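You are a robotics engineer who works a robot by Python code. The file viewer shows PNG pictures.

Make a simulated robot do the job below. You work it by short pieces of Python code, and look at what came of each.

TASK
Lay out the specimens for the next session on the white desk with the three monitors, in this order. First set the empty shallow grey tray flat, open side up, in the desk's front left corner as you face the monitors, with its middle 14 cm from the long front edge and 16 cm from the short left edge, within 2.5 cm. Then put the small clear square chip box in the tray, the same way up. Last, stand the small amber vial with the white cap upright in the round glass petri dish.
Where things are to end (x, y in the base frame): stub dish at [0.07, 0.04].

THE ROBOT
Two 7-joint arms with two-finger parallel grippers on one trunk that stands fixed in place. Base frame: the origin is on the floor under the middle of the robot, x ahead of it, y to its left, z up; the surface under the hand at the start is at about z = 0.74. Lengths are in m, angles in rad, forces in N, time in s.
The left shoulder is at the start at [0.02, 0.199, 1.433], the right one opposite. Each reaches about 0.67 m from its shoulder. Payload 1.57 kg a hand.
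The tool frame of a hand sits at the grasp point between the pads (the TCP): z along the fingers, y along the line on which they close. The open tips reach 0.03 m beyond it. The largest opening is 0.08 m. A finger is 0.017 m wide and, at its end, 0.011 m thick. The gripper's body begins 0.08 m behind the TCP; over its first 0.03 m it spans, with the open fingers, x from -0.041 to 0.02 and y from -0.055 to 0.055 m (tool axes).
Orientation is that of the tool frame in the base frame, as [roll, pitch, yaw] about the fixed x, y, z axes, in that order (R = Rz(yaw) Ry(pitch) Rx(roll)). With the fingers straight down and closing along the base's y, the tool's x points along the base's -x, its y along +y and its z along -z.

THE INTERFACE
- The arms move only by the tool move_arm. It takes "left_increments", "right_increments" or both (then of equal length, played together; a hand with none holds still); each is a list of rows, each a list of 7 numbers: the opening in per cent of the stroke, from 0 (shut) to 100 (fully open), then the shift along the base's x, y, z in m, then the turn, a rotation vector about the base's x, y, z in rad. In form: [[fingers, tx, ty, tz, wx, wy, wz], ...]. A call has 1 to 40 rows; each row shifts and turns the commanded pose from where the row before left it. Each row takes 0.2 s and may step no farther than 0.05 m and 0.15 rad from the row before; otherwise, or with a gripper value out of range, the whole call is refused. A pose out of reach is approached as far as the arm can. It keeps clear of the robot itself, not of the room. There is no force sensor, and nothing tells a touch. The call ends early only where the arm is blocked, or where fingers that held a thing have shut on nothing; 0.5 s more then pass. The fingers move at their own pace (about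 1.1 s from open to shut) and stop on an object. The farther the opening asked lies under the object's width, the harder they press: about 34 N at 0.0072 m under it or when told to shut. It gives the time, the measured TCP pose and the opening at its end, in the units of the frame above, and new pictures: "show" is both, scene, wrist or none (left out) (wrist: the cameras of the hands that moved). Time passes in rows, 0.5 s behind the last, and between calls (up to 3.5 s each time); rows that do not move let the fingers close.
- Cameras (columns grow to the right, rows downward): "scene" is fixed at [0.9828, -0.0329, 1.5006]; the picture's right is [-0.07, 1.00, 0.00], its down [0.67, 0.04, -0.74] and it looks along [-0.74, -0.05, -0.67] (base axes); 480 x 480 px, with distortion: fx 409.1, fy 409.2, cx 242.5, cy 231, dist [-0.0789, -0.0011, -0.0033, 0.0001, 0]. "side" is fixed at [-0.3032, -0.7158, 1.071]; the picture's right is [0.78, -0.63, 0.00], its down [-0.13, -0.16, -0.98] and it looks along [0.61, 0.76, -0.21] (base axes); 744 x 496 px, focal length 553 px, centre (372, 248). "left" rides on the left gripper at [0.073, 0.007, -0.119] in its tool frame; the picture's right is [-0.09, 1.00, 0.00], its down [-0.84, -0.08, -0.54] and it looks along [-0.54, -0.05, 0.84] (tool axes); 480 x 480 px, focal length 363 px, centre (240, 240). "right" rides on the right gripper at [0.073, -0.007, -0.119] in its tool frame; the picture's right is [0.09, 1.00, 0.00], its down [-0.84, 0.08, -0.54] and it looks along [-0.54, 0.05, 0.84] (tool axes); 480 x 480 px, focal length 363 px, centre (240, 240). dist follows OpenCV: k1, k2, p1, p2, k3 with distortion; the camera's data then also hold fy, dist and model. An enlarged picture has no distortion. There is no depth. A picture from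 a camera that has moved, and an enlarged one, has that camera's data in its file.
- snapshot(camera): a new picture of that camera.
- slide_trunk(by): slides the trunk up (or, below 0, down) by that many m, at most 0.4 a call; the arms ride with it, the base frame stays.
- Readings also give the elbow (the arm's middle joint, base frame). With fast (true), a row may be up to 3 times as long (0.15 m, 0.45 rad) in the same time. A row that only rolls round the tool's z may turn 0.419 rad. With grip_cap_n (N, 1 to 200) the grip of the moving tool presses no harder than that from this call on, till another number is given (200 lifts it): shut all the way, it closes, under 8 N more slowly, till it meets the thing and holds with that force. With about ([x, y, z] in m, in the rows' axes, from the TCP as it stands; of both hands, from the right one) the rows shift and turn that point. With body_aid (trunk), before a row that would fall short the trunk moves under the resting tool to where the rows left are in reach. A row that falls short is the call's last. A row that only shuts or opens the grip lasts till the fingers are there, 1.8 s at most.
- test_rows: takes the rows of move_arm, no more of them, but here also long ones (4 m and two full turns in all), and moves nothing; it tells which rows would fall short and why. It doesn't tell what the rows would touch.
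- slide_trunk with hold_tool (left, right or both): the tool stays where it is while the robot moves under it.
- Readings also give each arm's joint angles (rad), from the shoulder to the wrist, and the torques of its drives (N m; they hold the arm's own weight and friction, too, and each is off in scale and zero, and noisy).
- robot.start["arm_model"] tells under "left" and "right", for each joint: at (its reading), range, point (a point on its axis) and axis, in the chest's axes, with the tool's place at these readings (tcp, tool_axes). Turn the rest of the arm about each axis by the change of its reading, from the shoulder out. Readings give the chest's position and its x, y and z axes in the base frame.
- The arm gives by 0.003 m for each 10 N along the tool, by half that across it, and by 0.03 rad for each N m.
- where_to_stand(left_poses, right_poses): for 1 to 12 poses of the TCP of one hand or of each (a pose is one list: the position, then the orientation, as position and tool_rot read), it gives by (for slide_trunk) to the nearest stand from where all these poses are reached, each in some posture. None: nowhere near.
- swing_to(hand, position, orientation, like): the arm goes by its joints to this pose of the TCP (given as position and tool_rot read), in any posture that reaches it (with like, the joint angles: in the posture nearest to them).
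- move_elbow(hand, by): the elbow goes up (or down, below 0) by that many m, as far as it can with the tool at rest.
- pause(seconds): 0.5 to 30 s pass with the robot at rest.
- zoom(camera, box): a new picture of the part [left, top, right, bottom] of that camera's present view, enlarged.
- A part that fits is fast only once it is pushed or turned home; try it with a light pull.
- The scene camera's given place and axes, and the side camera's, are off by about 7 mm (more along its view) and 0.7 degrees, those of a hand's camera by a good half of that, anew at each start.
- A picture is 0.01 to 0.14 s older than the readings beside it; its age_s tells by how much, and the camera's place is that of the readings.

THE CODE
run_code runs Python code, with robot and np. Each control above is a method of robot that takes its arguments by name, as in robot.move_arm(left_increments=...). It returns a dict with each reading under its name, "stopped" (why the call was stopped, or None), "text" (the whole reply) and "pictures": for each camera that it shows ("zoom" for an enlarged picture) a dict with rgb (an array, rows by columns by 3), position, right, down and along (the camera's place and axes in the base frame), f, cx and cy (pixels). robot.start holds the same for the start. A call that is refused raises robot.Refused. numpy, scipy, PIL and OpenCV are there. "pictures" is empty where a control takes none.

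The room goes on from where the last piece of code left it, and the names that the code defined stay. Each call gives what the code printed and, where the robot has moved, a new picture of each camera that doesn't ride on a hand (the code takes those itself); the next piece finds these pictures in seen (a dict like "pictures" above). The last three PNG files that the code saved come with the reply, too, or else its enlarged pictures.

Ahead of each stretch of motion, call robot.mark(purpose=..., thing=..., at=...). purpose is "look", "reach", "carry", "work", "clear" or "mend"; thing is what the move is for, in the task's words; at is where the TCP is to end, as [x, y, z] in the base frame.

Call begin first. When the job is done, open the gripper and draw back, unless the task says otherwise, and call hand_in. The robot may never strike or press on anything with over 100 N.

Request:
begin()

```text
The code runs in /workdir/runs/start0.
clock: 0.0
left_position: [0.313, 0.2739, 1.0747]
left_tool_rot: [-3.141, 0.001, -3.141]
left_width: 0.0802
left_joint angles: [0.524, 0.913, -0.759, 1.747, 1.0, -1.557, 0.586]
left_joint torques: [6.24, 4.4, 3.5, 1.68, 0.05, -0.03, 0.05]
left_elbow: [0.1179, 0.3766, 1.3043]
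right_position: [0.2021, -0.2842, 1.0671]
right_tool_rot: [-3.14, 0.0, -3.139]
right_width: 0.08
right_joint angles: [-0.239, 1.012, -0.218, 2.204, 0.853, -1.546, 0.635]
right_joint torques: [4.18, 4.38, 3.24, 2.84, 0.0, -0.02, 0.04]
right_elbow: [0.0108, -0.3989, 1.2992]
trunk travel left (down, up): [-0.808, 0.432]
chest position: [0.0009, 0.0001, 1.433]
chest axes: [[1.0, 0.0, 0.0], [0.0, 1.0, 0.0], [0.0, 0.0, 1.0]]
at 0 s; pictures: scene, side
```

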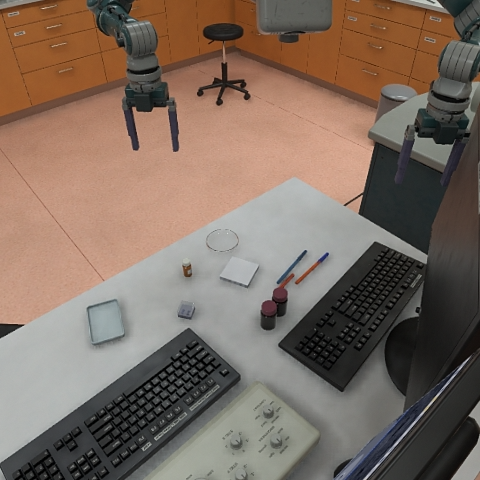

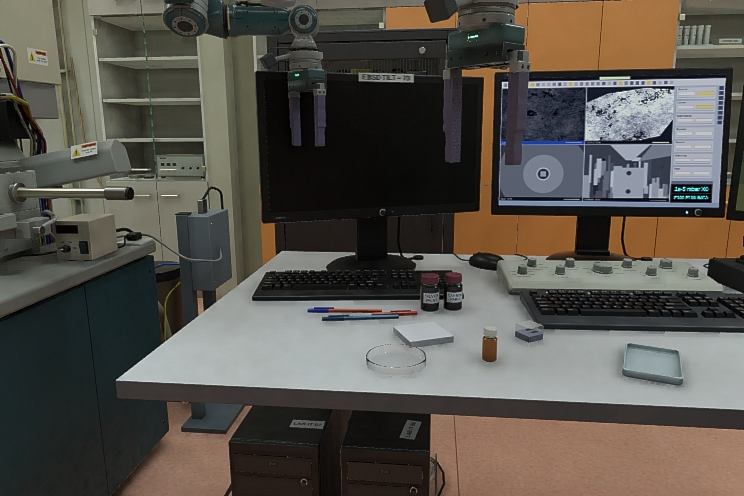

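```python
print(robot.start.keys())
for k,v in robot.start.items():
    if k not in('pictures',): print(k,v)
for k,v in robot.start['pictures'].items():
    print(k,{a:b for a,b in v.items() if a!='rgb'})
z1=robot.zoom(camera='scene',box=[160,200,280,320])
z2=robot.zoom(camera='scene',box=[60,270,160,370])
z3=robot.zoom(camera='side',box=[350,280,570,400])
print({a:b for a,b in z1['pictures']['zoom'].items() if a!='rgb'})
```

```text
dict_keys(['stopped', 'text', 'clock', 'left_position', 'left_tool_rot', 'left_width', 'left_joint angles', 'left_joint torques', 'left_elbow', 'right_position', 'right_tool_rot', 'right_width', 'right_joint angles', 'right_joint torques', 'right_elbow', 'trunk travel left (down, up)', 'chest position', 'chest axes', 'pictures', 'arm_model'])
stopped None
text clock: 0.0
left_position: [0.313, 0.2739, 1.0747]
left_tool_rot: [-3.141, 0.001, -3.141]
left_width: 0.0802
left_joint angles: [0.524, 0.913, -0.759, 1.747, 1.0, -1.557, 0.586]
left_joint torques: [6.24, 4.4, 3.5, 1.68, 0.05, -0.03, 0.05]
left_elbow: [0.1179, 0.3766, 1.3043]
right_position: [0.2021, -0.2842, 1.0671]
right_tool_rot: [-3.14, 0.0, -3.139]
right_width: 0.08
right_joint angles: [-0.239, 1.012, -0.218, 2.204, 0.853, -1.546, 0.635]
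right_joint torques: [4.18, 4.38, 3.24, 2.84, 0.0, -0.02, 0.04]
right_elbow: [0.0108, -0.3989, 1.2992]
trunk travel left (down, up): [-0.808, 0.432]
chest position: [0.0009, 0.0001, 1.433]
chest axes: [[1.0, 0.0, 0.0], [0.0, 1.0, 0.0], [0.0, 0.0, 1.0]]
clock 0.0
left_position [0.313, 0.2739, 1.0747]
left_tool_rot [-3.141, 0.001, -3.141]
left_width 0.0802
left_joint angles [0.524, 0.913, -0.759, 1.747, 1.0, -1.557, 0.586]
left_joint torques [6.24, 4.4, 3.5, 1.68, 0.05, -0.03, 0.05]
left_elbow [0.1179, 0.3766, 1.3043]
right_position [0.2021, -0.2842, 1.0671]
right_tool_rot [-3.14, 0.0, -3.139]
right_width 0.08
right_joint angles [-0.239, 1.012, -0.218, 2.204, 0.853, -1.546, 0.635]
right_joint torques [4.18, 4.38, 3.24, 2.84, 0.0, -0.02, 0.04]
right_elbow [0.0108, -0.3989, 1.2992]
trunk travel left (down, up) [-0.808, 0.432]
chest position [0.0009, 0.0001, 1.433]
chest axes [[1.0, 0.0, 0.0], [0.0, 1.0, 0.0], [0.0, 0.0, 1.0]]
arm_model {'left': {'at': [0.5229, 0.91351, -0.75869, 1.74742, 0.9999, -1.55614, 0.58608], 'range': [[-1.15192, 2.96706], [-0.40143, 2.56563], [-2.56563, 2.56563], [0.03491, 2.51327], [-2.86234, 2.86234], [-2.00713, 2.00713], [-3.00197, 3.00197]], 'point': [[0.02, 0.1378, 0.0], [0.02, 0.1989, 0.0], [0.0419, 0.2557, -0.038], [0.1166, 0.3773, -0.1295], [0.1875, 0.3567, -0.1447], [0.3125, 0.2737, -0.1469], [0.3125, 0.2737, -0.2019]], 'axis': [[0.0, -1.0, 0.0], [0.8664, 0.0, 0.4994], [-0.3051, -0.7916, 0.5294], [-0.3091, -0.4435, -0.8413], [-0.8331, 0.553, 0.0146], [-0.553, -0.8332, 0.0], [0.0, 0.0, 1.0]], 'slides': [False, False, False, False, False, False, False], 'tcp': [0.3126, 0.2737, -0.3569], 'tool_axes': [[-1.0, -0.0001, 0.0], [-0.0001, 1.0, 0.0], [0.0, 0.0, -1.0]]}, 'right': {'at': [-0.23859, 1.01247, -0.21852, 2.2047, 0.85277, -1.54654, 0.63582],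 'range': [[-1.15192, 2.96706], [-0.40143, 2.56563], [-2.56563, 2.56563], [0.03491, 2.51327], [-2.86234, 2.86234], [-2.00713, 2.00713], [-3.00197, 3.00197]], 'point': [[0.02, -0.1378, 0.0], [0.02, -0.1989, 0.0], [0.011, -0.2598, -0.0369], [0.0138, -0.3988, -0.1339], [0.082, -0.3729, -0.1528], [0.2026, -0.2836, -0.1566], [0.2026, -0.2836, -0.2116]], 'axis': [[0.0, -1.0, 0.0], [-0.9717, 0.0, 0.2362], [-0.1252, -0.8481, -0.5148], [0.4063, -0.5172, 0.7533], [0.8034, 0.5949, -0.0249], [0.5951, -0.8037, 0.0007], [-0.0001, -0.0009, -1.0]], 'slides': [False, False, False, False, False, False, False], 'tcp': [0.2026, -0.2838, -0.3666], 'tool_axes': [[-1.0, -0.0016, 0.0001], [-0.0016, 1.0, -0.0009], [-0.0001, -0.0009, -1.0]]}}
scene {'position': array([ 0.9828, -0.0329,  1.5006]), 'right': array([-0.0665,  0.9978,  0.    ]), 'down': array([ 0.6661,  0.0444, -0.7446]), 'along': array([-0.7429, -0.0495, -0.6675]), 'f': 409.1, 'cx': 242.5, 'cy': 231.0, 'fy': 409.2, 'dist': array([-0.0789, -0.0011, -0.0033,  0.0001,  0.    ]), 'model': 'radial', 'age_s': 0.076}
right {'position': array([ 0.1295, -0.2899,  1.1853]), 'right': array([-9.270e-02,  9.957e-01, -1.000e-04]), 'down': array([0.8371, 0.078 , 0.5414]), 'along': array([ 0.539 ,  0.0501, -0.8408]), 'f': 363.4, 'cx': 240.0, 'cy': 240.0, 'age_s': 0.088}
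left {'position': array([0.2389, 0.2803, 1.1956]), 'right': array([9.300e-02, 9.957e-01, 5.000e-04]), 'down': array([ 0.8371, -0.0785,  0.5413]), 'along': array([ 0.539 , -0.0499, -0.8408]), 'f': 363.4, 'cx': 240.0, 'cy': 240.0, 'age_s': 0.081}
side {'position': array([-0.3032, -0.7158,  1.071 ]), 'right': array([ 0.7802, -0.6256,  0.    ]), 'down': array([-0.1295, -0.1615, -0.9783]), 'along': array([ 0.612 ,  0.7633, -0.207 ]), 'f': 553.4, 'cx': 372.0, 'cy': 248.0, 'age_s': 0.085}
{'position': array([ 0.9828, -0.0329,  1.5006]), 'right': array([-0.0665,  0.9978,  0.    ]), 'down': array([ 0.6661,  0.0444, -0.7446]), 'along': array([-0.7429, -0.0495, -0.6675]), 'f': 1623.1, 'cx': 330.1, 'cy': 123.3, 'age_s': 0.076}
at 0 s; pictures: 002_zoom.png, 003_zoom.png, 004_zoom.png
```

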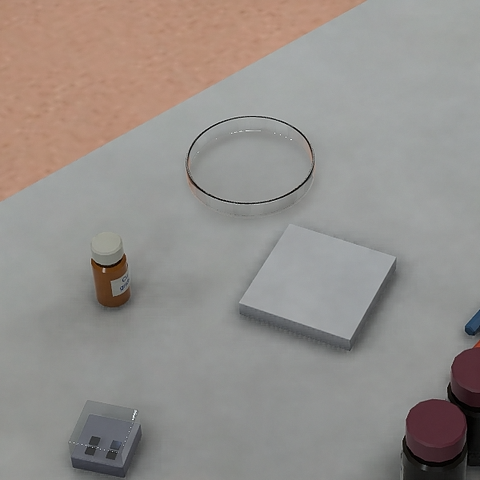

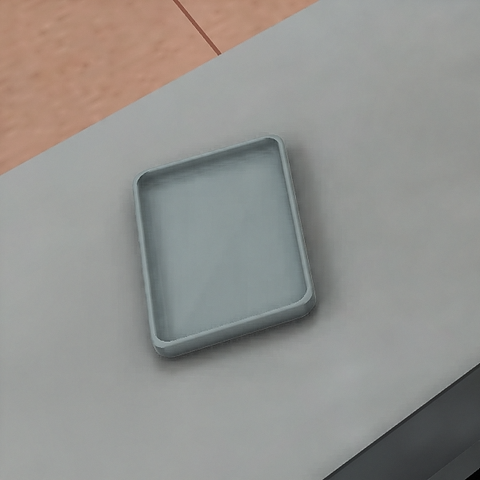

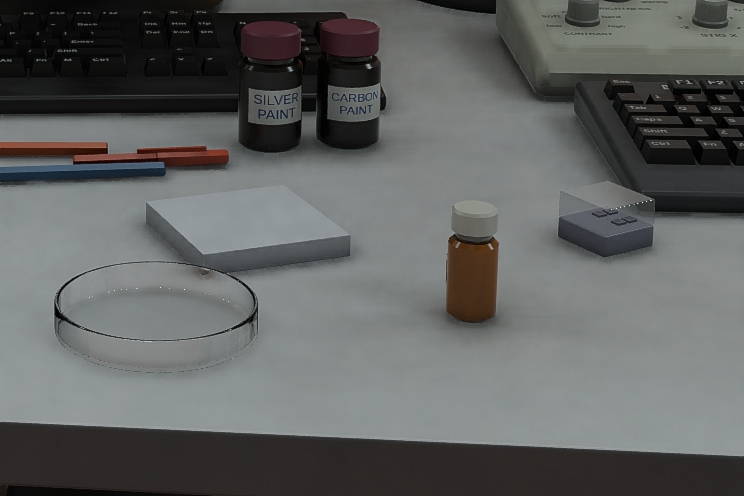

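```python
import cv2
from PIL import Image
from scipy.spatial.transform import Rotation as Rot
np.set_printoptions(precision=4,suppress=True)
def ray(c,u,v):
    if 'dist' in c and c.get('dist') is not None:
        K=np.array([[c['f'],0,c['cx']],[0,c.get('fy',c['f']),c['cy']],[0,0,1]])
        x,y=cv2.undistortPoints(np.array([[[u,v]]],float),K,np.array(c['dist']))[0,0]
    else:
        x=(u-c['cx'])/c['f'];y=(v-c['cy'])/c.get('fy',c['f'])
    d=x*np.array(c['right'])+y*np.array(c['down'])+np.array(c['along'])
    return np.array(c['position']),d/np.linalg.norm(d)
def onz(c,u,v,z=0.74):
    o,d=ray(c,u,v);return o+d*(z-o[2])/d[2]
def proj(c,p):
    q=np.array(p)-c['position'];x=q@c['right'];y=q@c['down'];z=q@c['along']
    x/=z;y/=z
    if 'dist' in c and c.get('dist') is not None:
        k1,k2,p1,p2,k3=c['dist'];r=x*x+y*y;s=1+k1*r+k2*r*r+k3*r**3
        x,y=x*s+2*p1*x*y+p2*(r+2*x*x),y*s+p1*(r+2*y*y)+2*p2*x*y
    return np.array([c['cx']+c['f']*x,c['cy']+c.get('fy',c['f'])*y])
def tri(*obs):
    A=np.zeros((3,3));b=np.zeros(3);R=[]
    for c,u,v in obs:
        o,d=ray(c,u,v);M=np.eye(3)-np.outer(d,d);A+=M;b+=M@o;R.append((o,M))
    p=np.linalg.solve(A,b)
    return p,[round(float(np.linalg.norm(M@(p-o))),4) for o,M in R]
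S=robot.start['pictures']
Z1,Z2,Z3=[z['pictures']['zoom'] for z in(z1,z2,z3)]
print('corner',tri((S['scene'],294,177),(S['side'],117,379)))
print('vial top',tri((Z1,107,243),(Z3,475,208)))
print('dish',tri((Z1,251,159),(Z3,156,301)))
for n,uv in dict(corner=(294,177),front=(0,338),left=(420,252),tray=(105,322)).items(): print(n,onz(S['scene'],*uv))
for n,uv in dict(corner=(117,379),front=(743,410),left=(282,251),tray=(653,364)).items(): print(n,onz(S['side'],*uv))
Image.fromarray(np.hstack([S['left']['rgb'],S['right']['rgb']])).save('w.png')
z4=robot.zoom(camera='side',box=[590,315,714,398]);Z4=z4['pictures']['zoom']
Image.fromarray(Z4['rgb']).save('z4.png')
```

```text
corner (array([-0.1354,  0.0596,  0.7386]), [0.0034, 0.0034])
vial top (array([ 0.3127, -0.2178,  0.7888]), [0.0058, 0.0058])
dish (array([ 0.1953, -0.1428,  0.7526]), [0.0055, 0.0055])
corner [-0.1388  0.0613  0.74  ]
front [ 0.5289 -0.6024  0.74  ]
left [0.1897 0.3897 0.74  ]
tray [ 0.4647 -0.3785  0.74  ]
corner [-0.1358  0.049   0.74  ]
front [ 0.4328 -0.5168  0.74  ]
left [0.452  0.6315 0.74  ]
tray [ 0.4848 -0.385   0.74  ]
at 0 s; pictures: w.png, z4.png
```

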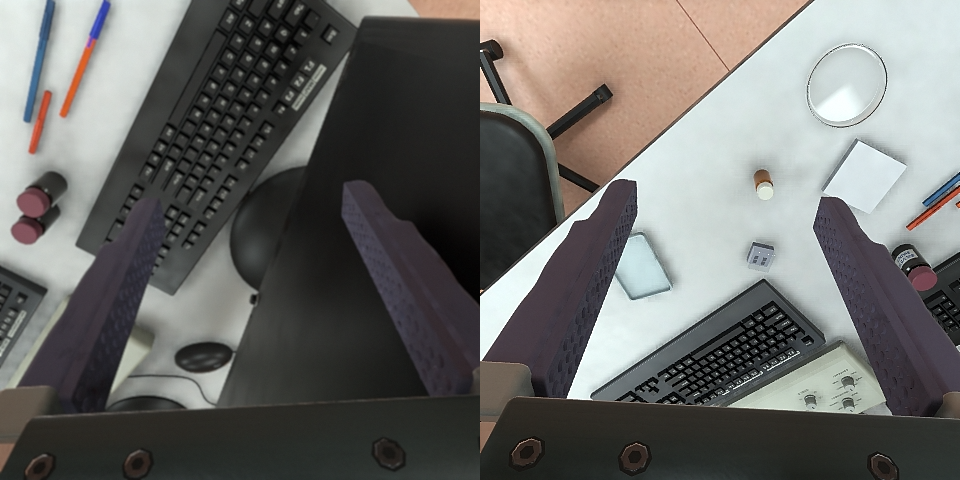

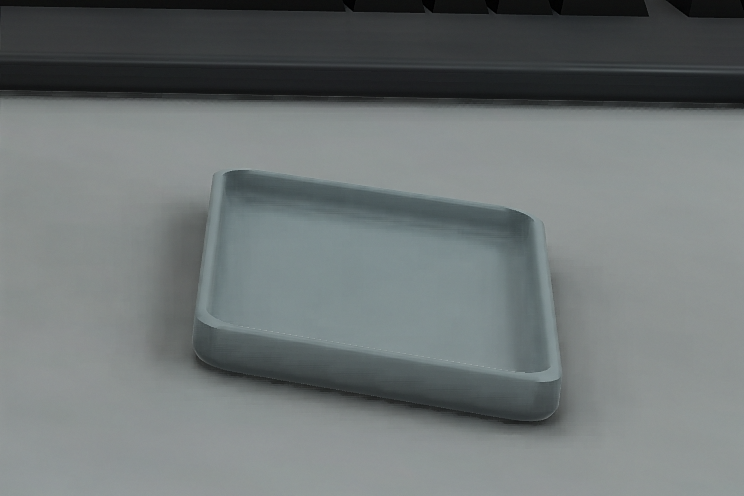

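```python
def zoom(cam,box,name=None):
    z=robot.zoom(camera=cam,box=box)['pictures']['zoom']
    if name: Image.fromarray(z['rgb']).save(name)
    return z
W1=zoom('right',[115,220,205,310],'a.png')
W2=zoom('right',[225,160,345,280],'b.png')
W3=zoom('right',[310,30,420,140],'c.png')
```

```text
at 0 s; pictures: a.png, b.png, c.png
```

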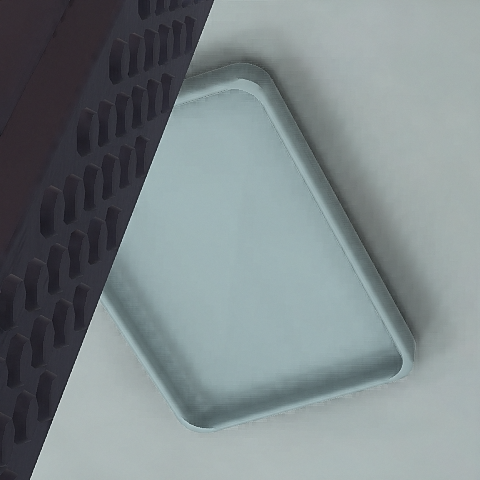

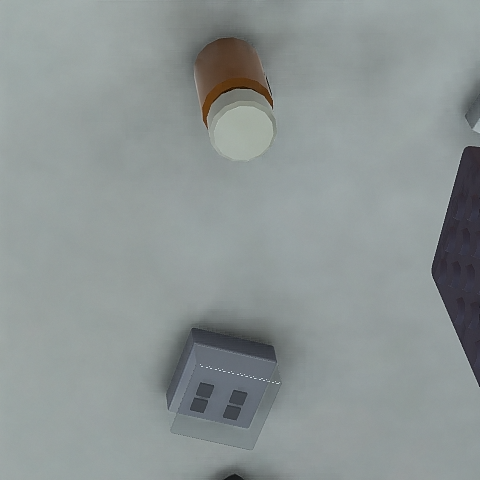

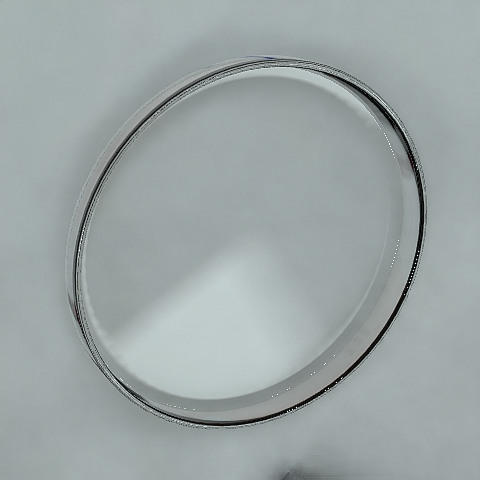

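```python
print('vial top',tri((Z1,107,243),(Z3,475,208),(W2,243,132)))
for c,uv in((Z1,(107,243)),(Z3,(475,208)),(W2,(243,132))): print(onz(c,*uv,0.789))
print('dish',tri((Z1,251,159),(Z3,156,301),(W3,251,243)))
for c,uv in((Z1,(251,159)),(Z3,(156,301)),(W3,(251,243))): print(onz(c,*uv,0.754))
print('box top corners W2')
P=[onz(W2,*uv,0.763) for uv in[(195,363),(281,383),(254,451),(169,432)]]
print(np.array(P),np.mean(P,0),[np.linalg.norm(P[i]-P[i-1]) for i in range(4)])
P=[onz(Z1,*uv,0.763) for uv in[(87,400),(139,409),(122,451),(68,441)]]
print(np.array(P),np.mean(P,0),[np.linalg.norm(P[i]-P[i-1]) for i in range(4)])
for a,b,c in zip([(195,363),(281,383),(254,451),(169,432)],[(87,400),(139,409),(122,451),(68,441)],[(607,210),(559,191),(608,181),(656,198)]):
    print(tri((W2,*a),(Z1,*b),(Z3,*c)))
print('tray scene')
P=[onz(Z2,*uv,0.753) for uv in[(132,173),(281,132),(314,303),(151,351)]]
print(np.array(P),np.mean(P,0),[np.linalg.norm(P[i]-P[i-1]) for i in range(4)])
P=[onz(Z4,*uv,0.753) for uv in[(214,166),(541,212),(562,386),(194,325)]]
print(np.array(P),np.mean(P,0),[np.linalg.norm(P[i]-P[i-1]) for i in range(4)])
P=[onz(W1,*uv,0.753) for uv in[(256,73),(415,375),(188,437)]]
print(np.array(P),(P[0]+P[2])/2,[np.linalg.norm(P[i]-P[i-1]) for i in range(3)])
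print('edge W',onz(S['right'],332,1),onz(S['right'],1,294),onz(S['right'],160,155))
a=zoom('scene',[230,0,350,120],'a.png');b=zoom('side',[380,0,560,120],'b.png');c=zoom('side',[490,300,570,353],'c.png')
```

```text
vial top (array([ 0.3123, -0.2179,  0.7886]), [0.0057, 0.0058, 0.0003])
[ 0.3084 -0.2135  0.789 ]
[ 0.3116 -0.2257  0.789 ]
[ 0.3118 -0.218   0.789 ]
dish (array([ 0.193 , -0.1428,  0.7522]), [0.0045, 0.0067, 0.0027])
[ 0.1913 -0.139   0.754 ]
[ 0.1921 -0.1536  0.754 ]
[ 0.1903 -0.1423  0.754 ]
box top corners W2
[[ 0.4137 -0.2157  0.763 ]
 [ 0.4194 -0.1841  0.763 ]
 [ 0.4505 -0.1886  0.763 ]
 [ 0.4448 -0.2208  0.763 ]] [ 0.4321 -0.2023  0.763 ] [np.float64(0.03142690852479976), np.float64(0.03217410451611242), np.float64(0.03139662992744266), np.float64(0.03271353980375988)]
[[ 0.4077 -0.2106  0.763 ]
 [ 0.4121 -0.1799  0.763 ]
 [ 0.4418 -0.1848  0.763 ]
 [ 0.437  -0.2161  0.763 ]] [ 0.4247 -0.1978  0.763 ] [np.float64(0.029773418323063294), np.float64(0.030988965601110932), np.float64(0.03002456727950192), np.float64(0.03157582361122066)]
(array([ 0.4126, -0.2155,  0.764 ]), [0.0006, 0.0064, 0.006])
(array([ 0.4177, -0.1844,  0.7642]), [0.0007, 0.0063, 0.006])
(array([ 0.448 , -0.1896,  0.7646]), [0.0011, 0.0069, 0.0071])
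(array([ 0.4427, -0.221 ,  0.7649]), [0.0005, 0.0068, 0.0065])
tray scene
[[ 0.4345 -0.4303  0.753 ]
 [ 0.4043 -0.3643  0.753 ]
 [ 0.5022 -0.3191  0.753 ]
 [ 0.5322 -0.386   0.753 ]] [ 0.4683 -0.3749  0.753 ] [np.float64(0.10732646657943237), np.float64(0.07263822438850052), np.float64(0.10783212796846069), np.float64(0.07330680100533306)]
[[ 0.5011 -0.3346  0.753 ]
 [ 0.5346 -0.4005  0.753 ]
 [ 0.4352 -0.4464  0.753 ]
 [ 0.4031 -0.3801  0.753 ]] [ 0.4685 -0.3904  0.753 ] [np.float64(0.1080484902242945), np.float64(0.07392311584124225), np.float64(0.1095343400217449), np.float64(0.07364134135246889)]
[[ 0.4062 -0.3724  0.753 ]
 [ 0.506  -0.3285  0.753 ]
 [ 0.5364 -0.3953  0.753 ]] [ 0.4713 -0.3839  0.753 ] [np.float64(0.13225728983853316), np.float64(0.10902513791943567), np.float64(0.07341691093287668)]
edge W [ 0.1165 -0.1966  0.74  ] [ 0.5538 -0.6373  0.74  ] [ 0.2969 -0.3761  0.74  ]
at 0 s; pictures: a.png, b.png, c.png
```

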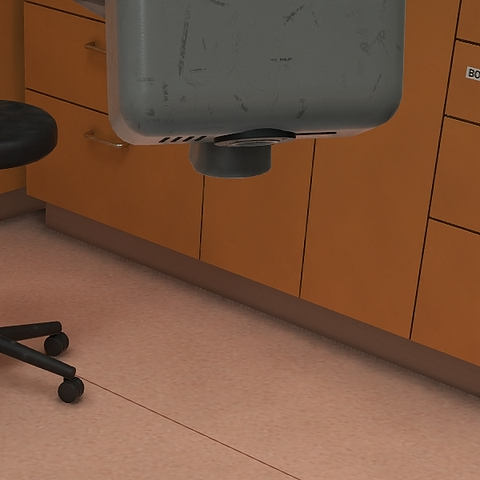

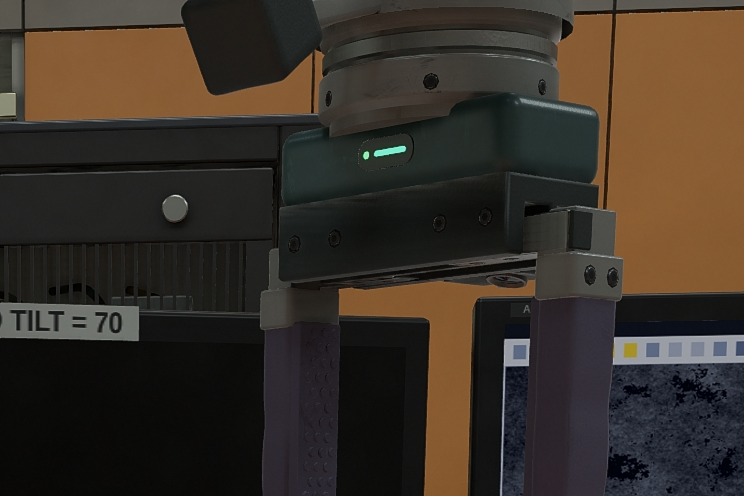

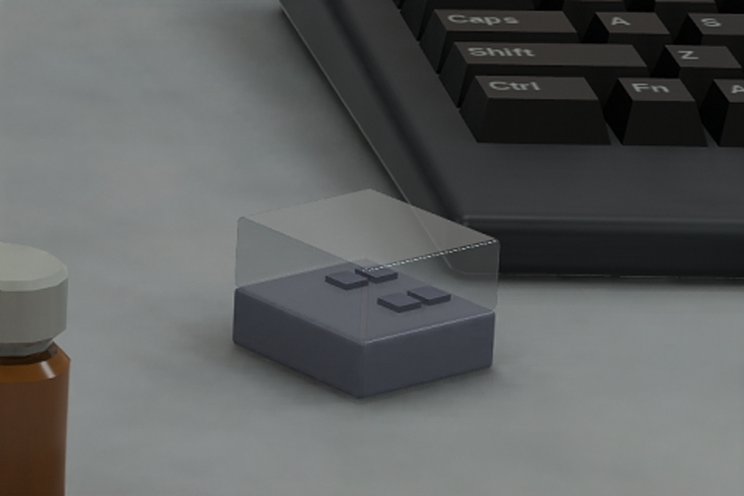

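```python
R0=np.diag([-1.,1,-1])
def ori(head,tilt,side=0):
    # fingers point down, leaning toward heading by tilt (deg)
    return Rot.from_euler('z',head,degrees=True).as_matrix()@Rot.from_euler('y',-tilt,degrees=True).as_matrix()@Rot.from_euler('x',side,degrees=True).as_matrix()@R0
def pose(p,R): return [float(x) for x in list(p)+list(Rot.from_matrix(R).as_euler('xyz'))]
def tcp_for(tip,R): return np.array(tip)-0.03*R[:,2]
def wts(ps):
    r=robot.where_to_stand(right_poses=ps); return r
R=ori(24,30);r=wts([pose(tcp_for([0.470,-0.383,0.747],R),R)]);print(r)
for t in (20,25,30,35,40):
    R=ori(24,t);r=wts([pose(tcp_for([0.465,-0.385,0.747],R),R)]);print('tray',t,r.get('by'))
for t in (0,10,20,30):
    R=ori(-10,t);r=wts([pose(tcp_for([0.431,-0.2025,0.747],R),R)]);print('box',t,r.get('by'))
for t in (0,15,30):
  for h in (45,90,135):
    R=ori(h,t);r=wts([pose(tcp_for([0.074,0.043,0.747],R),R)]);print('goal',t,h,r.get('by'))
for t in (25,30,35):
  for h in (45,90,110,135):
    R1=ori(24,t);R=ori(h,t);r=wts([pose(tcp_for([0.465,-0.385,0.747],R1),R1),pose(tcp_for([0.074,0.043,0.747],R),R)]);print('both',t,h,r.get('by'))
```

```text
{'stopped': None, 'text': 'by: -0.5', 'by': -0.5, 'pictures': {}}
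tray 20 -0.4
tray 25 -0.5
tray 30 -0.5
tray 35 -0.5
tray 40 -0.5
box 0 -0.4
box 10 -0.4
box 20 -0.3
box 30 -0.3
goal 0 45 -0.2
goal 0 90 -0.2
goal 0 135 -0.2
goal 15 45 -0.2
goal 15 90 -0.2
goal 15 135 -0.2
goal 30 45 -0.2
goal 30 90 -0.2
goal 30 135 -0.2
both 25 45 None
both 25 90 None
both 25 110 None
both 25 135 None
both 30 45 None
both 30 90 None
both 30 110 None
both 30 135 None
both 35 45 None
both 35 90 None
both 35 110 None
both 35 135 None
at 0 s; pictures: scene, side
```

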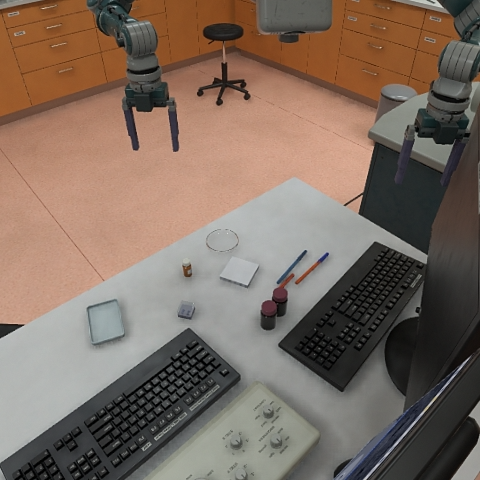

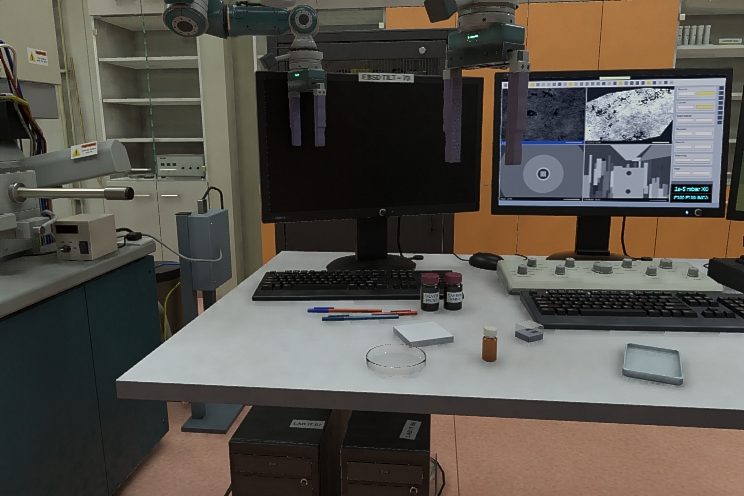

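```python
from scipy.optimize import least_squares
AM=robot.start['arm_model']
def fk(h,q,cz=1.433):
    m=AM[h];Rr=np.eye(3);t=np.zeros(3);pts=[]
    for i in range(7):
        a=np.array(m['axis'][i]);a/=np.linalg.norm(a);p=np.array(m['point'][i])
        pts.append(Rr@p+t)
        Ri=Rot.from_rotvec(a*(q[i]-m['at'][i])).as_matrix()
        t=t+Rr@(p-Ri@p);Rr=Rr@Ri
    c=np.array([0,0,cz])
    return Rr@np.array(m['tcp'])+t+c,Rr@np.array(m['tool_axes']).T,np.array(pts)+c
def ik(h,p,R,cz,q0=None,w=1e-3):
    m=AM[h];rg=np.array(m['range']);q0=np.array(m['at'] if q0 is None else q0)
    q0=np.clip(q0,rg[:,0]+.031,rg[:,1]-.031)
    def f(q):
        a,b,_=fk(h,q,cz);return np.r_[a-p,0.2*Rot.from_matrix(b@R.T).as_rotvec(),w*(q-q0)]
    s=least_squares(f,q0,bounds=(rg[:,0]+.03,rg[:,1]-.03),max_nfev=100)
    return s.x,np.linalg.norm(s.fun[:6])
for e in (0.035,0.2,0.4,0.6,0.8,1.0,1.2,2.5):
    q=list(AM['right']['at']);q[3]=e;_,_,P=fk('right',q);print(e,np.linalg.norm(P[5]-P[1]))
for t in (20,25,30,35,40):
    R=ori(24,t);p=tcp_for([0.465,-0.385,0.747],R)
    w=p-0.21*R[:,2]
    print('tray',t,w,[round(np.linalg.norm(w-[0.02,-0.199,1.433+b]),3) for b in(-.2,-.25,-.3,-.35,-.4,-.5)])
for t in (0,10,20,30,35):
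    R=ori(-10,t);p=tcp_for([0.431,-0.2025,0.747],R)
    w=p-0.21*R[:,2]
    print('box',t,w,[round(np.linalg.norm(w-[0.02,-0.199,1.433+b]),3) for b in(-.2,-.25,-.3,-.35,-.4,-.5)])
for t in (0,20,30):
  for h in (45,90,135):
    R=ori(h,t);p=tcp_for([0.074,0.043,0.747],R)
    w=p-0.21*R[:,2]
    print('goal',t,h,w,[round(np.linalg.norm(w-[0.02,-0.199,1.433+b]),3) for b in(-.1,-.2,-.25,-.3,-.35,-.4,-.5)])
def onx(c,u,v,x):
    o,d=ray(c,u,v);return o+d*(x-o[0])/d[0]
for x in(-0.05,0,0.05,0.08):
    print(x,'stub',onx(a,231,165,x),'body',onx(a,118,110,x),onx(a,402,95,x),onx(a,260,133,x))
print('mon bottom left',tri((S['scene'],433,222),(S['side'],262,222)))
print('mon top left',tri((S['left'],362,18),(S['side'],257,72)))
print('kbd',onz(S['right'],284,278,0.76),onz(S['right'],110,398,0.76),onz(S['scene'],190,327,0.755),onz(S['scene'],0,463,0.755))
```

```text
0.035 0.46087727049584
0.2 0.4629709103291109
0.4 0.46129336600647564
0.6 0.45501409708392154
0.8 0.4441961552931935
1.0 0.4289482088772507
1.2 0.4094235296855633
2.5 0.19561221154805214
tray 20 [ 0.39   -0.4184  0.9725] [np.float64(0.503), np.float64(0.479), np.float64(0.459), np.float64(0.444), np.float64(0.434), np.float64(0.432)]
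tray 25 [ 0.3723 -0.4263  0.9645] [np.float64(0.498), np.float64(0.473), np.float64(0.452), np.float64(0.436), np.float64(0.425), np.float64(0.42)]
tray 30 [ 0.3554 -0.4338  0.9548] [np.float64(0.495), np.float64(0.469), np.float64(0.446), np.float64(0.429), np.float64(0.417), np.float64(0.41)]
tray 35 [ 0.3392 -0.441   0.9436] [np.float64(0.494), np.float64(0.467), np.float64(0.443), np.float64(0.424), np.float64(0.41), np.float64(0.401)]
tray 40 [ 0.3241 -0.4477  0.9309] [np.float64(0.496), np.float64(0.467), np.float64(0.442), np.float64(0.421), np.float64(0.406), np.float64(0.393)]
box 0 [ 0.431  -0.2025  0.987 ] [np.float64(0.479), np.float64(0.455), np.float64(0.436), np.float64(0.422), np.float64(0.414), np.float64(0.415)]
box 10 [ 0.39   -0.1953  0.9834] [np.float64(0.446), np.float64(0.42), np.float64(0.399), np.float64(0.383), np.float64(0.373), np.float64(0.373)]
box 20 [ 0.3502 -0.1882  0.9725] [np.float64(0.421), np.float64(0.392), np.float64(0.367), np.float64(0.348), np.float64(0.336), np.float64(0.333)]
box 30 [ 0.3128 -0.1817  0.9548] [np.float64(0.404), np.float64(0.372), np.float64(0.343), np.float64(0.32), np.float64(0.304), np.float64(0.294)]
box 35 [ 0.2954 -0.1786  0.9436] [np.float64(0.4), np.float64(0.366), np.float64(0.335), np.float64(0.309), np.float64(0.29), np.float64(0.276)]
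goal 0 45 [0.074 0.043 0.987] [np.float64(0.426), np.float64(0.349), np.float64(0.316), np.float64(0.288), np.float64(0.266), np.float64(0.252), np.float64(0.254)]
goal 0 90 [0.074 0.043 0.987] [np.float64(0.426), np.float64(0.349), np.float64(0.316), np.float64(0.288), np.float64(0.266), np.float64(0.252), np.float64(0.254)]
goal 0 135 [0.074 0.043 0.987] [np.float64(0.426), np.float64(0.349), np.float64(0.316), np.float64(0.288), np.float64(0.266), np.float64(0.252), np.float64(0.254)]
goal 20 45 [ 0.016  -0.015   0.9725] [np.float64(0.405), np.float64(0.319), np.float64(0.28), np.float64(0.244), np.float64(0.215), np.float64(0.194), np.float64(0.188)]
goal 20 90 [ 0.074  -0.0391  0.9725] [np.float64(0.398), np.float64(0.31), np.float64(0.27), np.float64(0.233), np.float64(0.202), np.float64(0.179), np.float64(0.173)]
goal 20 135 [ 0.132  -0.015   0.9725] [np.float64(0.42), np.float64(0.338), np.float64(0.301), np.float64(0.269), np.float64(0.242), np.float64(0.224), np.float64(0.219)]
goal 30 45 [-0.0109 -0.0419  0.9548] [np.float64(0.411), np.float64(0.321), np.float64(0.279), np.float64(0.24), np.float64(0.205), np.float64(0.178), np.float64(0.162)]
goal 30 90 [ 0.074  -0.077   0.9548] [np.float64(0.401), np.float64(0.308), np.float64(0.264), np.float64(0.223), np.float64(0.185), np.float64(0.155), np.float64(0.135)]
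goal 30 135 [ 0.1589 -0.0419  0.9548] [np.float64(0.432), np.float64(0.348), np.float64(0.31), np.float64(0.275), np.float64(0.246), np.float64(0.224), np.float64(0.211)]
-0.05 stub [-0.05    0.0088  1.1959] body [-0.05   -0.0622  1.2261] [-0.05    0.1079  1.2374] [-0.05    0.0251  1.2147]
0 stub [0.     0.0068 1.2106] body [ 0.     -0.0608  1.2394] [0.     0.1011 1.2502] [0.     0.0223 1.2285]
0.05 stub [0.05   0.0048 1.2254] body [ 0.05   -0.0594  1.2527] [0.05   0.0943 1.2629] [0.05   0.0195 1.2423]
0.08 stub [0.08   0.0035 1.2342] body [ 0.08   -0.0585  1.2607] [0.08   0.0902 1.2705] [0.08   0.0178 1.2507]
mon bottom left (array([0.2478, 0.3596, 0.8844]), [0.0079, 0.0079])
mon top left (array([0.2306, 0.2892, 1.1814]), [0.0102, 0.0102])
kbd [ 0.4632 -0.1929  0.76  ] [ 0.7872 -0.4811  0.76  ] [ 0.4731 -0.1814  0.755 ] [ 0.787  -0.4688  0.755 ]
at 0 s; pictures: none, as the robot has not moved
```

```python
print('mon edge',onz(S['left'],362,18,0.884),onz(S['left'],215,405,0.884))
cur={h:(np.array(robot.start[h+'_position']),Rot.from_euler('xyz',robot.start[h+'_tool_rot']).as_matrix()) for h in('left','right')}
def longrows(h,wps,g=100,start=None):
    p,R=start or cur[h];rows=[]
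    for p2,R2 in wps:
        rows.append([g]+list(map(float,np.array(p2)-p))+list(map(float,Rot.from_matrix(R2@R.T).as_rotvec())));p,R=np.array(p2),R2
    return rows
for b in (0.28,0.30,0.33):
  for t in (30,):
    for hd in (135,):
        dz=np.array([0,0,b])
        R1=ori(24,t);R2=ori(hd,t);Rm=ori((24+hd)/2,t)
        wps=[(tcp_for([0.43,-0.40,0.82],R1)+dz,R1),(tcp_for([0.467,-0.385,0.747],R1)+dz,R1),(tcp_for([0.46,-0.38,0.84],R1)+dz,R1),
             (tcp_for([0.30,-0.08,0.85],Rm)+dz,Rm),(tcp_for([0.074,0.043,0.80],R2)+dz,R2),(tcp_for([0.074,0.043,0.747],R2)+dz,R2)]
        r=robot.test_rows(right_increments=longrows('right',wps))
        print(b,t,hd,r['text'])
print(r.keys())
print(robot.test_rows(left_increments=[[100,-0.05,-0.06,0.11,0,0,0]])['text'])
```

```text
mon edge [0.2546 0.3687 0.884 ] [0.7168 0.1996 0.884 ]
0.28 30 135 right hand would fall short: row 5, 6 (row 5: the arm would meet the robot's body; short by 0.077 m and 0.297 rad; another posture of the arm reaches the last pose; with body_aid the robot looks for a place from which the rows are in reach)
0.3 30 135 right hand would fall short: row 5, 6 (row 5: the arm would meet the robot's body; short by 0.094 m and 0.367 rad; the last pose is in reach with the trunk moved by 0.05 m; with body_aid the robot looks for a place from which the rows are in reach)
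0.33 30 135 right hand would fall short: row 5, 6 (row 5: the arm would meet the robot's body; short by 0.134 m and 0.524 rad; the last pose is in reach with the trunk moved by 0.05 m; with body_aid the robot looks for a place from which the rows are in reach)
dict_keys(['stopped', 'text', 'right hand would fall short', 'pictures'])
every row is in reach
at 0 s; pictures: scene, side
```

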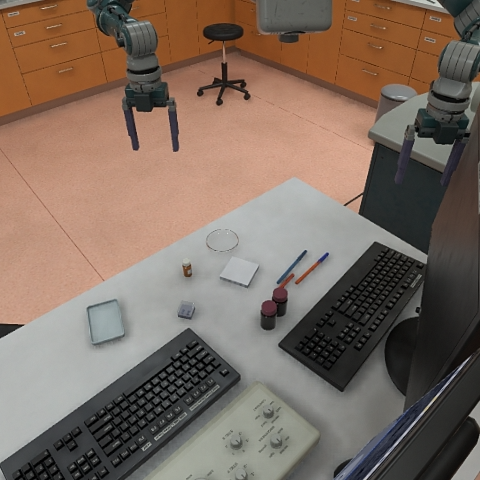

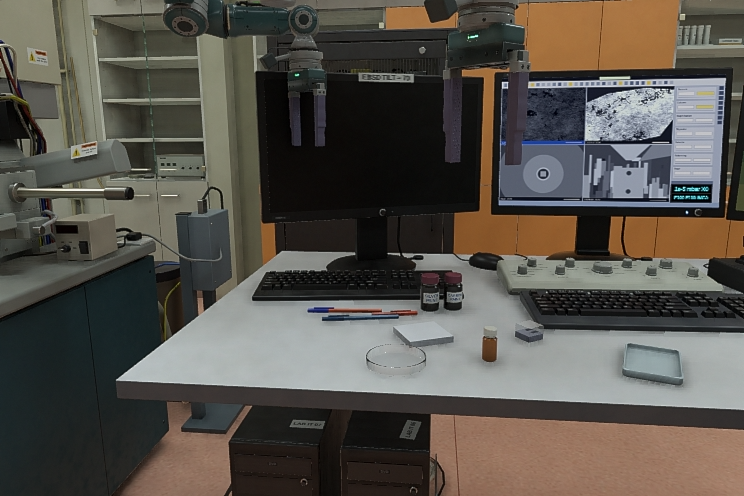

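```python
for b in (0.16,0.18,0.20,0.22):
  for t in (25,30):
    for hd in (135,):
        dz=np.array([0,0,b])
        R1=ori(24,t);R2=ori(hd,t);Rm=ori((24+hd)/2,t)
        wps=[(tcp_for([0.467,-0.385,0.747+0.32],R1),R1),
             (tcp_for([0.28,-0.10,0.84],Rm)+dz,Rm),(tcp_for([0.074,0.043,0.78],R2)+dz,R2),(tcp_for([0.074,0.043,0.747],R2)+dz,R2),(tcp_for([0.10,0.02,0.80],R2)+dz,R2)]
        tb=t-5
        R3=ori(-10,tb);R4=ori(135,tb);Rn=ori(62,tb)
        wps+=[(tcp_for([0.28,-0.10,0.84],Rn)+dz,Rn),(tcp_for([0.41,-0.2,0.82],R3)+dz,R3),(tcp_for([0.431,-0.2025,0.747],R3)+dz,R3),(tcp_for([0.42,-0.2,0.82],R3)+dz,R3),
              (tcp_for([0.28,-0.10,0.83],Rn)+dz,Rn),(tcp_for([0.074,0.043,0.79],R4)+dz,R4),(tcp_for([0.074,0.043,0.75],R4)+dz,R4)]
        r=robot.test_rows(right_increments=longrows('right',wps))
        print(b,t,hd,r['text'])
```

```text
0.16 25 135 every row is in reach
0.16 30 135 every row is in reach
0.18 25 135 every row is in reach
0.18 30 135 every row is in reach
0.2 25 135 right hand would fall short: row 11 (row 11: the arm would meet the robot's body; short by 0.013 m and 0.07 rad; another posture of the arm reaches the last pose; with body_aid the robot looks for a place from which the rows are in reach)
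0.2 30 135 every row is in reach
0.22 25 135 right hand would fall short: row 11 (row 11: the arm would meet the robot's body; short by 0.068 m and 0.349 rad; another posture of the arm reaches the last pose; with body_aid the robot looks for a place from which the rows are in reach)
0.22 30 135 every row is in reach
at 0 s; pictures: scene, side
```

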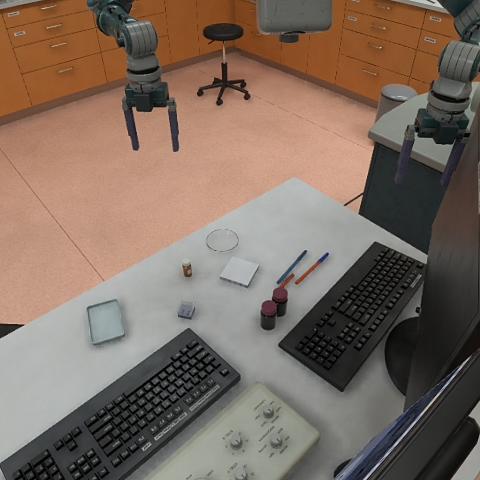

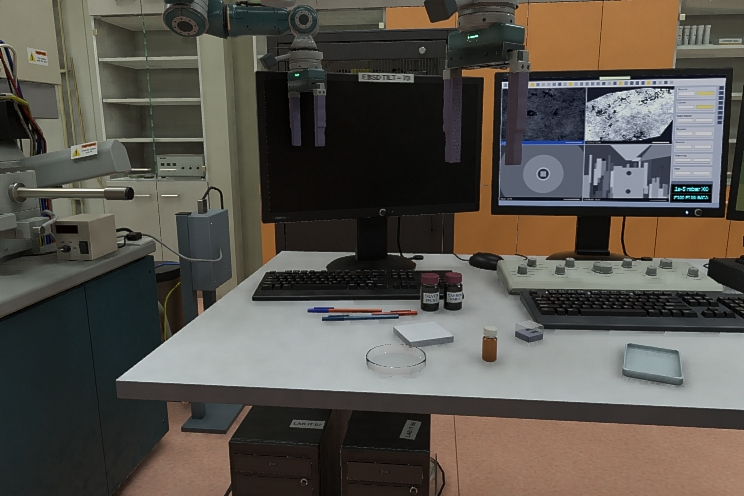

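```python
a=zoom('scene',[340,40,480,260],'a.png');b=zoom('side',[0,60,330,320],'b.png')
print({k:v for k,v in a.items() if k!='rgb'},a['rgb'].shape,{k:v for k,v in b.items() if k!='rgb'},b['rgb'].shape)
print('bench floor corner',onz(S['side'],168,430,0.0),onz(S['scene'],359,213,0.0))
print('post base',onz(S['side'],210,420,0.0))
```

```text
{'position': array([ 0.9828, -0.0329,  1.5006]), 'right': array([-0.0665,  0.9978,  0.    ]), 'down': array([ 0.6661,  0.0444, -0.7446]), 'along': array([-0.7429, -0.0495, -0.6675]), 'f': 855.9, 'cx': -86.8, 'cy': 416.5, 'age_s': 0.076} (480, 480, 3) {'position': array([-0.3032, -0.7158,  1.071 ]), 'right': array([ 0.7802, -0.6256,  0.    ]), 'down': array([-0.1295, -0.1615, -0.9783]), 'along': array([ 0.612 ,  0.7633, -0.207 ]), 'f': 1055.7, 'cx': 709.7, 'cy': 358.6, 'age_s': 0.085} (496, 744, 3)
bench floor corner [0.2676 1.1899 0.    ] [-0.8878  0.5214  0.    ]
post base [0.4164 1.1624 0.    ]
at 0 s; pictures: a.png, b.png
```

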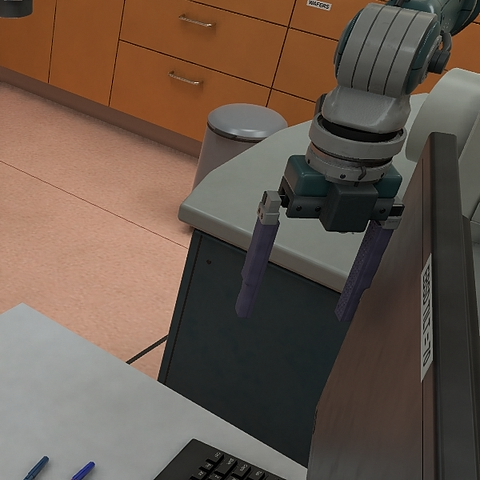

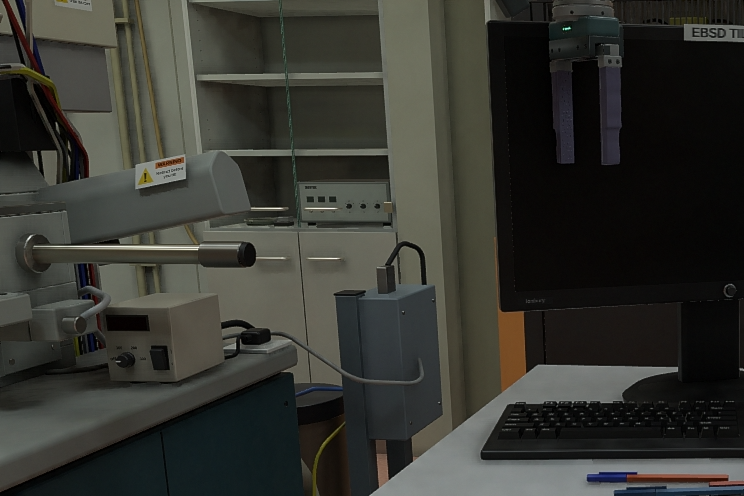

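```python
from scipy.interpolate import PchipInterpolator
last=None
def upd(r,pr=True):
    global last
    last=r
    for h in('left','right'):
        if h+'_position' in r: cur[h]=(np.array(r[h+'_position']),Rot.from_euler('xyz',r[h+'_tool_rot']).as_matrix())
    if pr: print(r['text'],'\nSTOPPED:',r['stopped'])
    return r
def hts(R):
    a=Rot.from_matrix(R@R0.T).as_euler('ZYX',degrees=True);return np.array([a[0],-a[1],a[2]])
def path(h,wps,g,vmax=0.042,wmax=0.13,n=None,nmin=3,start=None):
    # wps: (tcp, (heading,tilt,side)); smooth curve through them, eased in and out
    p,R=start or cur[h]
    X=np.array([np.r_[p,hts(R)]]+[np.r_[a,(list(b)+[0])[:3]] for a,b in wps])
    d=np.maximum(np.linalg.norm(np.diff(X[:,:3],axis=0),axis=1)/vmax,np.radians(np.linalg.norm(np.diff(X[:,3:],axis=0),axis=1))/wmax)+1e-6
    s=np.r_[0,np.cumsum(d)];f=PchipInterpolator(s,X);u=np.linspace(0,s[-1],600);Y=f(u)
    c=np.r_[0,np.cumsum(np.maximum(np.linalg.norm(np.diff(Y[:,:3],axis=0),axis=1)/vmax,np.radians(np.linalg.norm(np.diff(Y[:,3:],axis=0),axis=1))/wmax)+1e-9)]
    def prof(n): 
        i=np.arange(n);return np.minimum(1,np.minimum((i+0.7)/2.2,(n-i-0.4)/2.8))
    if n is None:
        n=nmin
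        while prof(n).sum()<c[-1]: n+=1
    w=prof(n);Y=f(np.interp(np.cumsum(w)/w.sum()*c[-1],c,u))
    rows=longrows(h,[(y[:3],ori(*y[3:])) for y in Y],0,start=(p,R))
    for i,r in enumerate(rows): r[0]=float(g((i+1)/n) if callable(g) else g)
    return rows
TR=np.array([0.4705,-0.3835]);HT=24.0
R1=ori(HT,30)
pre=tcp_for([*TR,0.747],R1)+np.array([-0.02*0.913,-0.02*0.407,0.06])
DZ=0.31
rr=path('right',[(pre+[0,0,DZ],(HT,30))],100)
lr=path('left',[(cur['left'][0]+[-0.07,-0.06,0.10],(0,0))],100,n=len(rr))
print(len(rr),robot.test_rows(right_increments=rr,left_increments=lr)['text'])
robot.mark(purpose='reach',thing='shallow grey tray',at=[float(x) for x in tcp_for([*TR,0.747],R1)])
r=upd(robot.move_arm(right_increments=rr,left_increments=lr))
print(fk('left',r['left_joint angles'],r['chest position'][2])[2])
```

```text
9 every row is in reach
clock: 2.4
left_position: [0.2412, 0.2146, 1.1755]
left_tool_rot: [-3.141, 0.001, -3.141]
left_width: 0.0802
left_joint angles: [0.681, 1.031, -0.791, 2.344, 1.246, -1.831, 1.098]
left_joint torques: [4.95, 3.81, 3.46, 0.92, 0.15, 0.08, -0.01]
left_elbow: [0.123, 0.3962, 1.338]
right_position: [0.4387, -0.3985, 1.143]
right_tool_rot: [3.136, 0.522, -2.722]
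right_width: 0.08
right_joint angles: [0.602, 0.88, -0.264, 1.112, 1.182, -1.26, -0.646]
right_joint torques: [10.35, 5.93, 3.74, 3.19, 0.12, 0.32, 0.06]
right_elbow: [0.1292, -0.3762, 1.3177]
left joints allow a turn about the tool's z of: [4.189, -1.92]
right joints allow a turn about the tool's z of: [4.712, -2.269]
trunk travel left (down, up): [-0.808, 0.432]
chest position: [0.0009, 0.0001, 1.4335]
chest axes: [[1.0, 0.0, 0.0], [0.0, 1.0, 0.0], [0.0, 0.0, 1.0]] 
STOPPED: None
[[0.02   0.1378 1.4335]
 [0.02   0.1989 1.4335]
 [0.0432 0.2604 1.4048]
 [0.1218 0.3946 1.3372]
 [0.176  0.3431 1.3472]
 [0.2419 0.214  1.3857]
 [0.242  0.214  1.3307]]
at 2 s; pictures: scene, side
```

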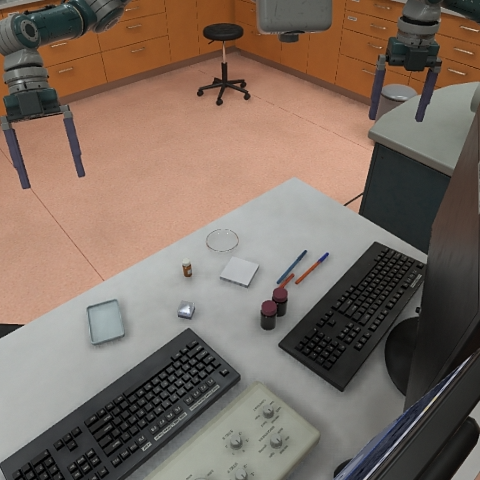

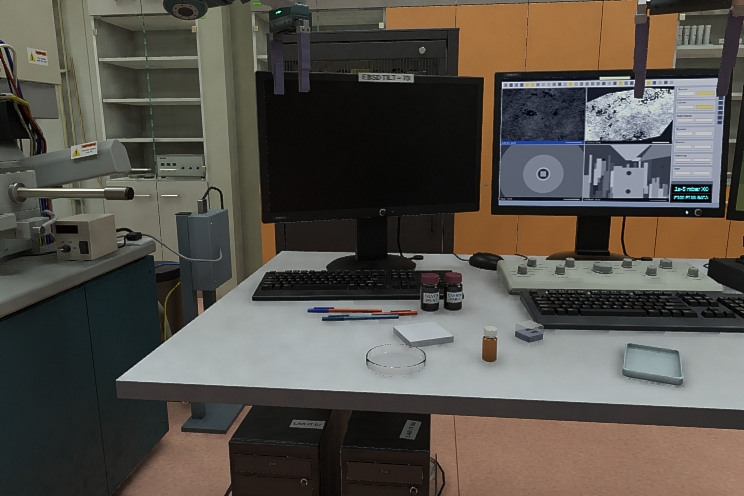

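```python
r=upd(robot.slide_trunk(by=-DZ))
def snap(cam,name=None,sc=2):
    c=robot.snapshot(camera=cam)['pictures'][cam]
    if name: Image.fromarray(cv2.resize(c['rgb'],None,fx=sc,fy=sc,interpolation=cv2.INTER_CUBIC)).save(name)
    return c
A=snap('right','a.png');curA=cur['right']
print({k:v for k,v in A.items() if k!='rgb'})
```

```text
clock: 6.5
left_position: [0.243, 0.2149, 0.8655]
left_tool_rot: [-3.141, 0.001, -3.141]
left_width: 0.0802
left_joint angles: [0.689, 1.035, -0.791, 2.344, 1.255, -1.831, 1.098]
left_joint torques: [4.93, 3.11, 3.14, 0.63, -0.05, 0.08, -0.06]
left_elbow: [0.1244, 0.3933, 1.027]
right_position: [0.4387, -0.3983, 0.8346]
right_tool_rot: [3.139, 0.52, -2.725]
right_width: 0.08
right_joint angles: [0.599, 0.881, -0.253, 1.122, 1.175, -1.269, -0.641]
right_joint torques: [10.04, 5.5, 3.6, 3.09, 0.23, 0.32, -0.03]
right_elbow: [0.1296, -0.3758, 1.0073]
trunk travel left (down, up): [-0.498, 0.742]
chest position: [-0.0006, 0.0001, 1.122]
chest axes: [[1.0, 0.0, 0.0], [0.0, 1.0, 0.0], [0.0, 0.0, 1.0]] 
STOPPED: None
{'position': array([ 0.3288, -0.4547,  0.901 ]), 'right': array([-0.4776,  0.8774, -0.0448]), 'down': array([0.3864, 0.2556, 0.8862]), 'along': array([ 0.789 ,  0.4059, -0.4612]), 'f': 363.4, 'cx': 240.0, 'cy': 240.0, 'age_s': 0.09}
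at 7 s; pictures: scene, side, a.png
```

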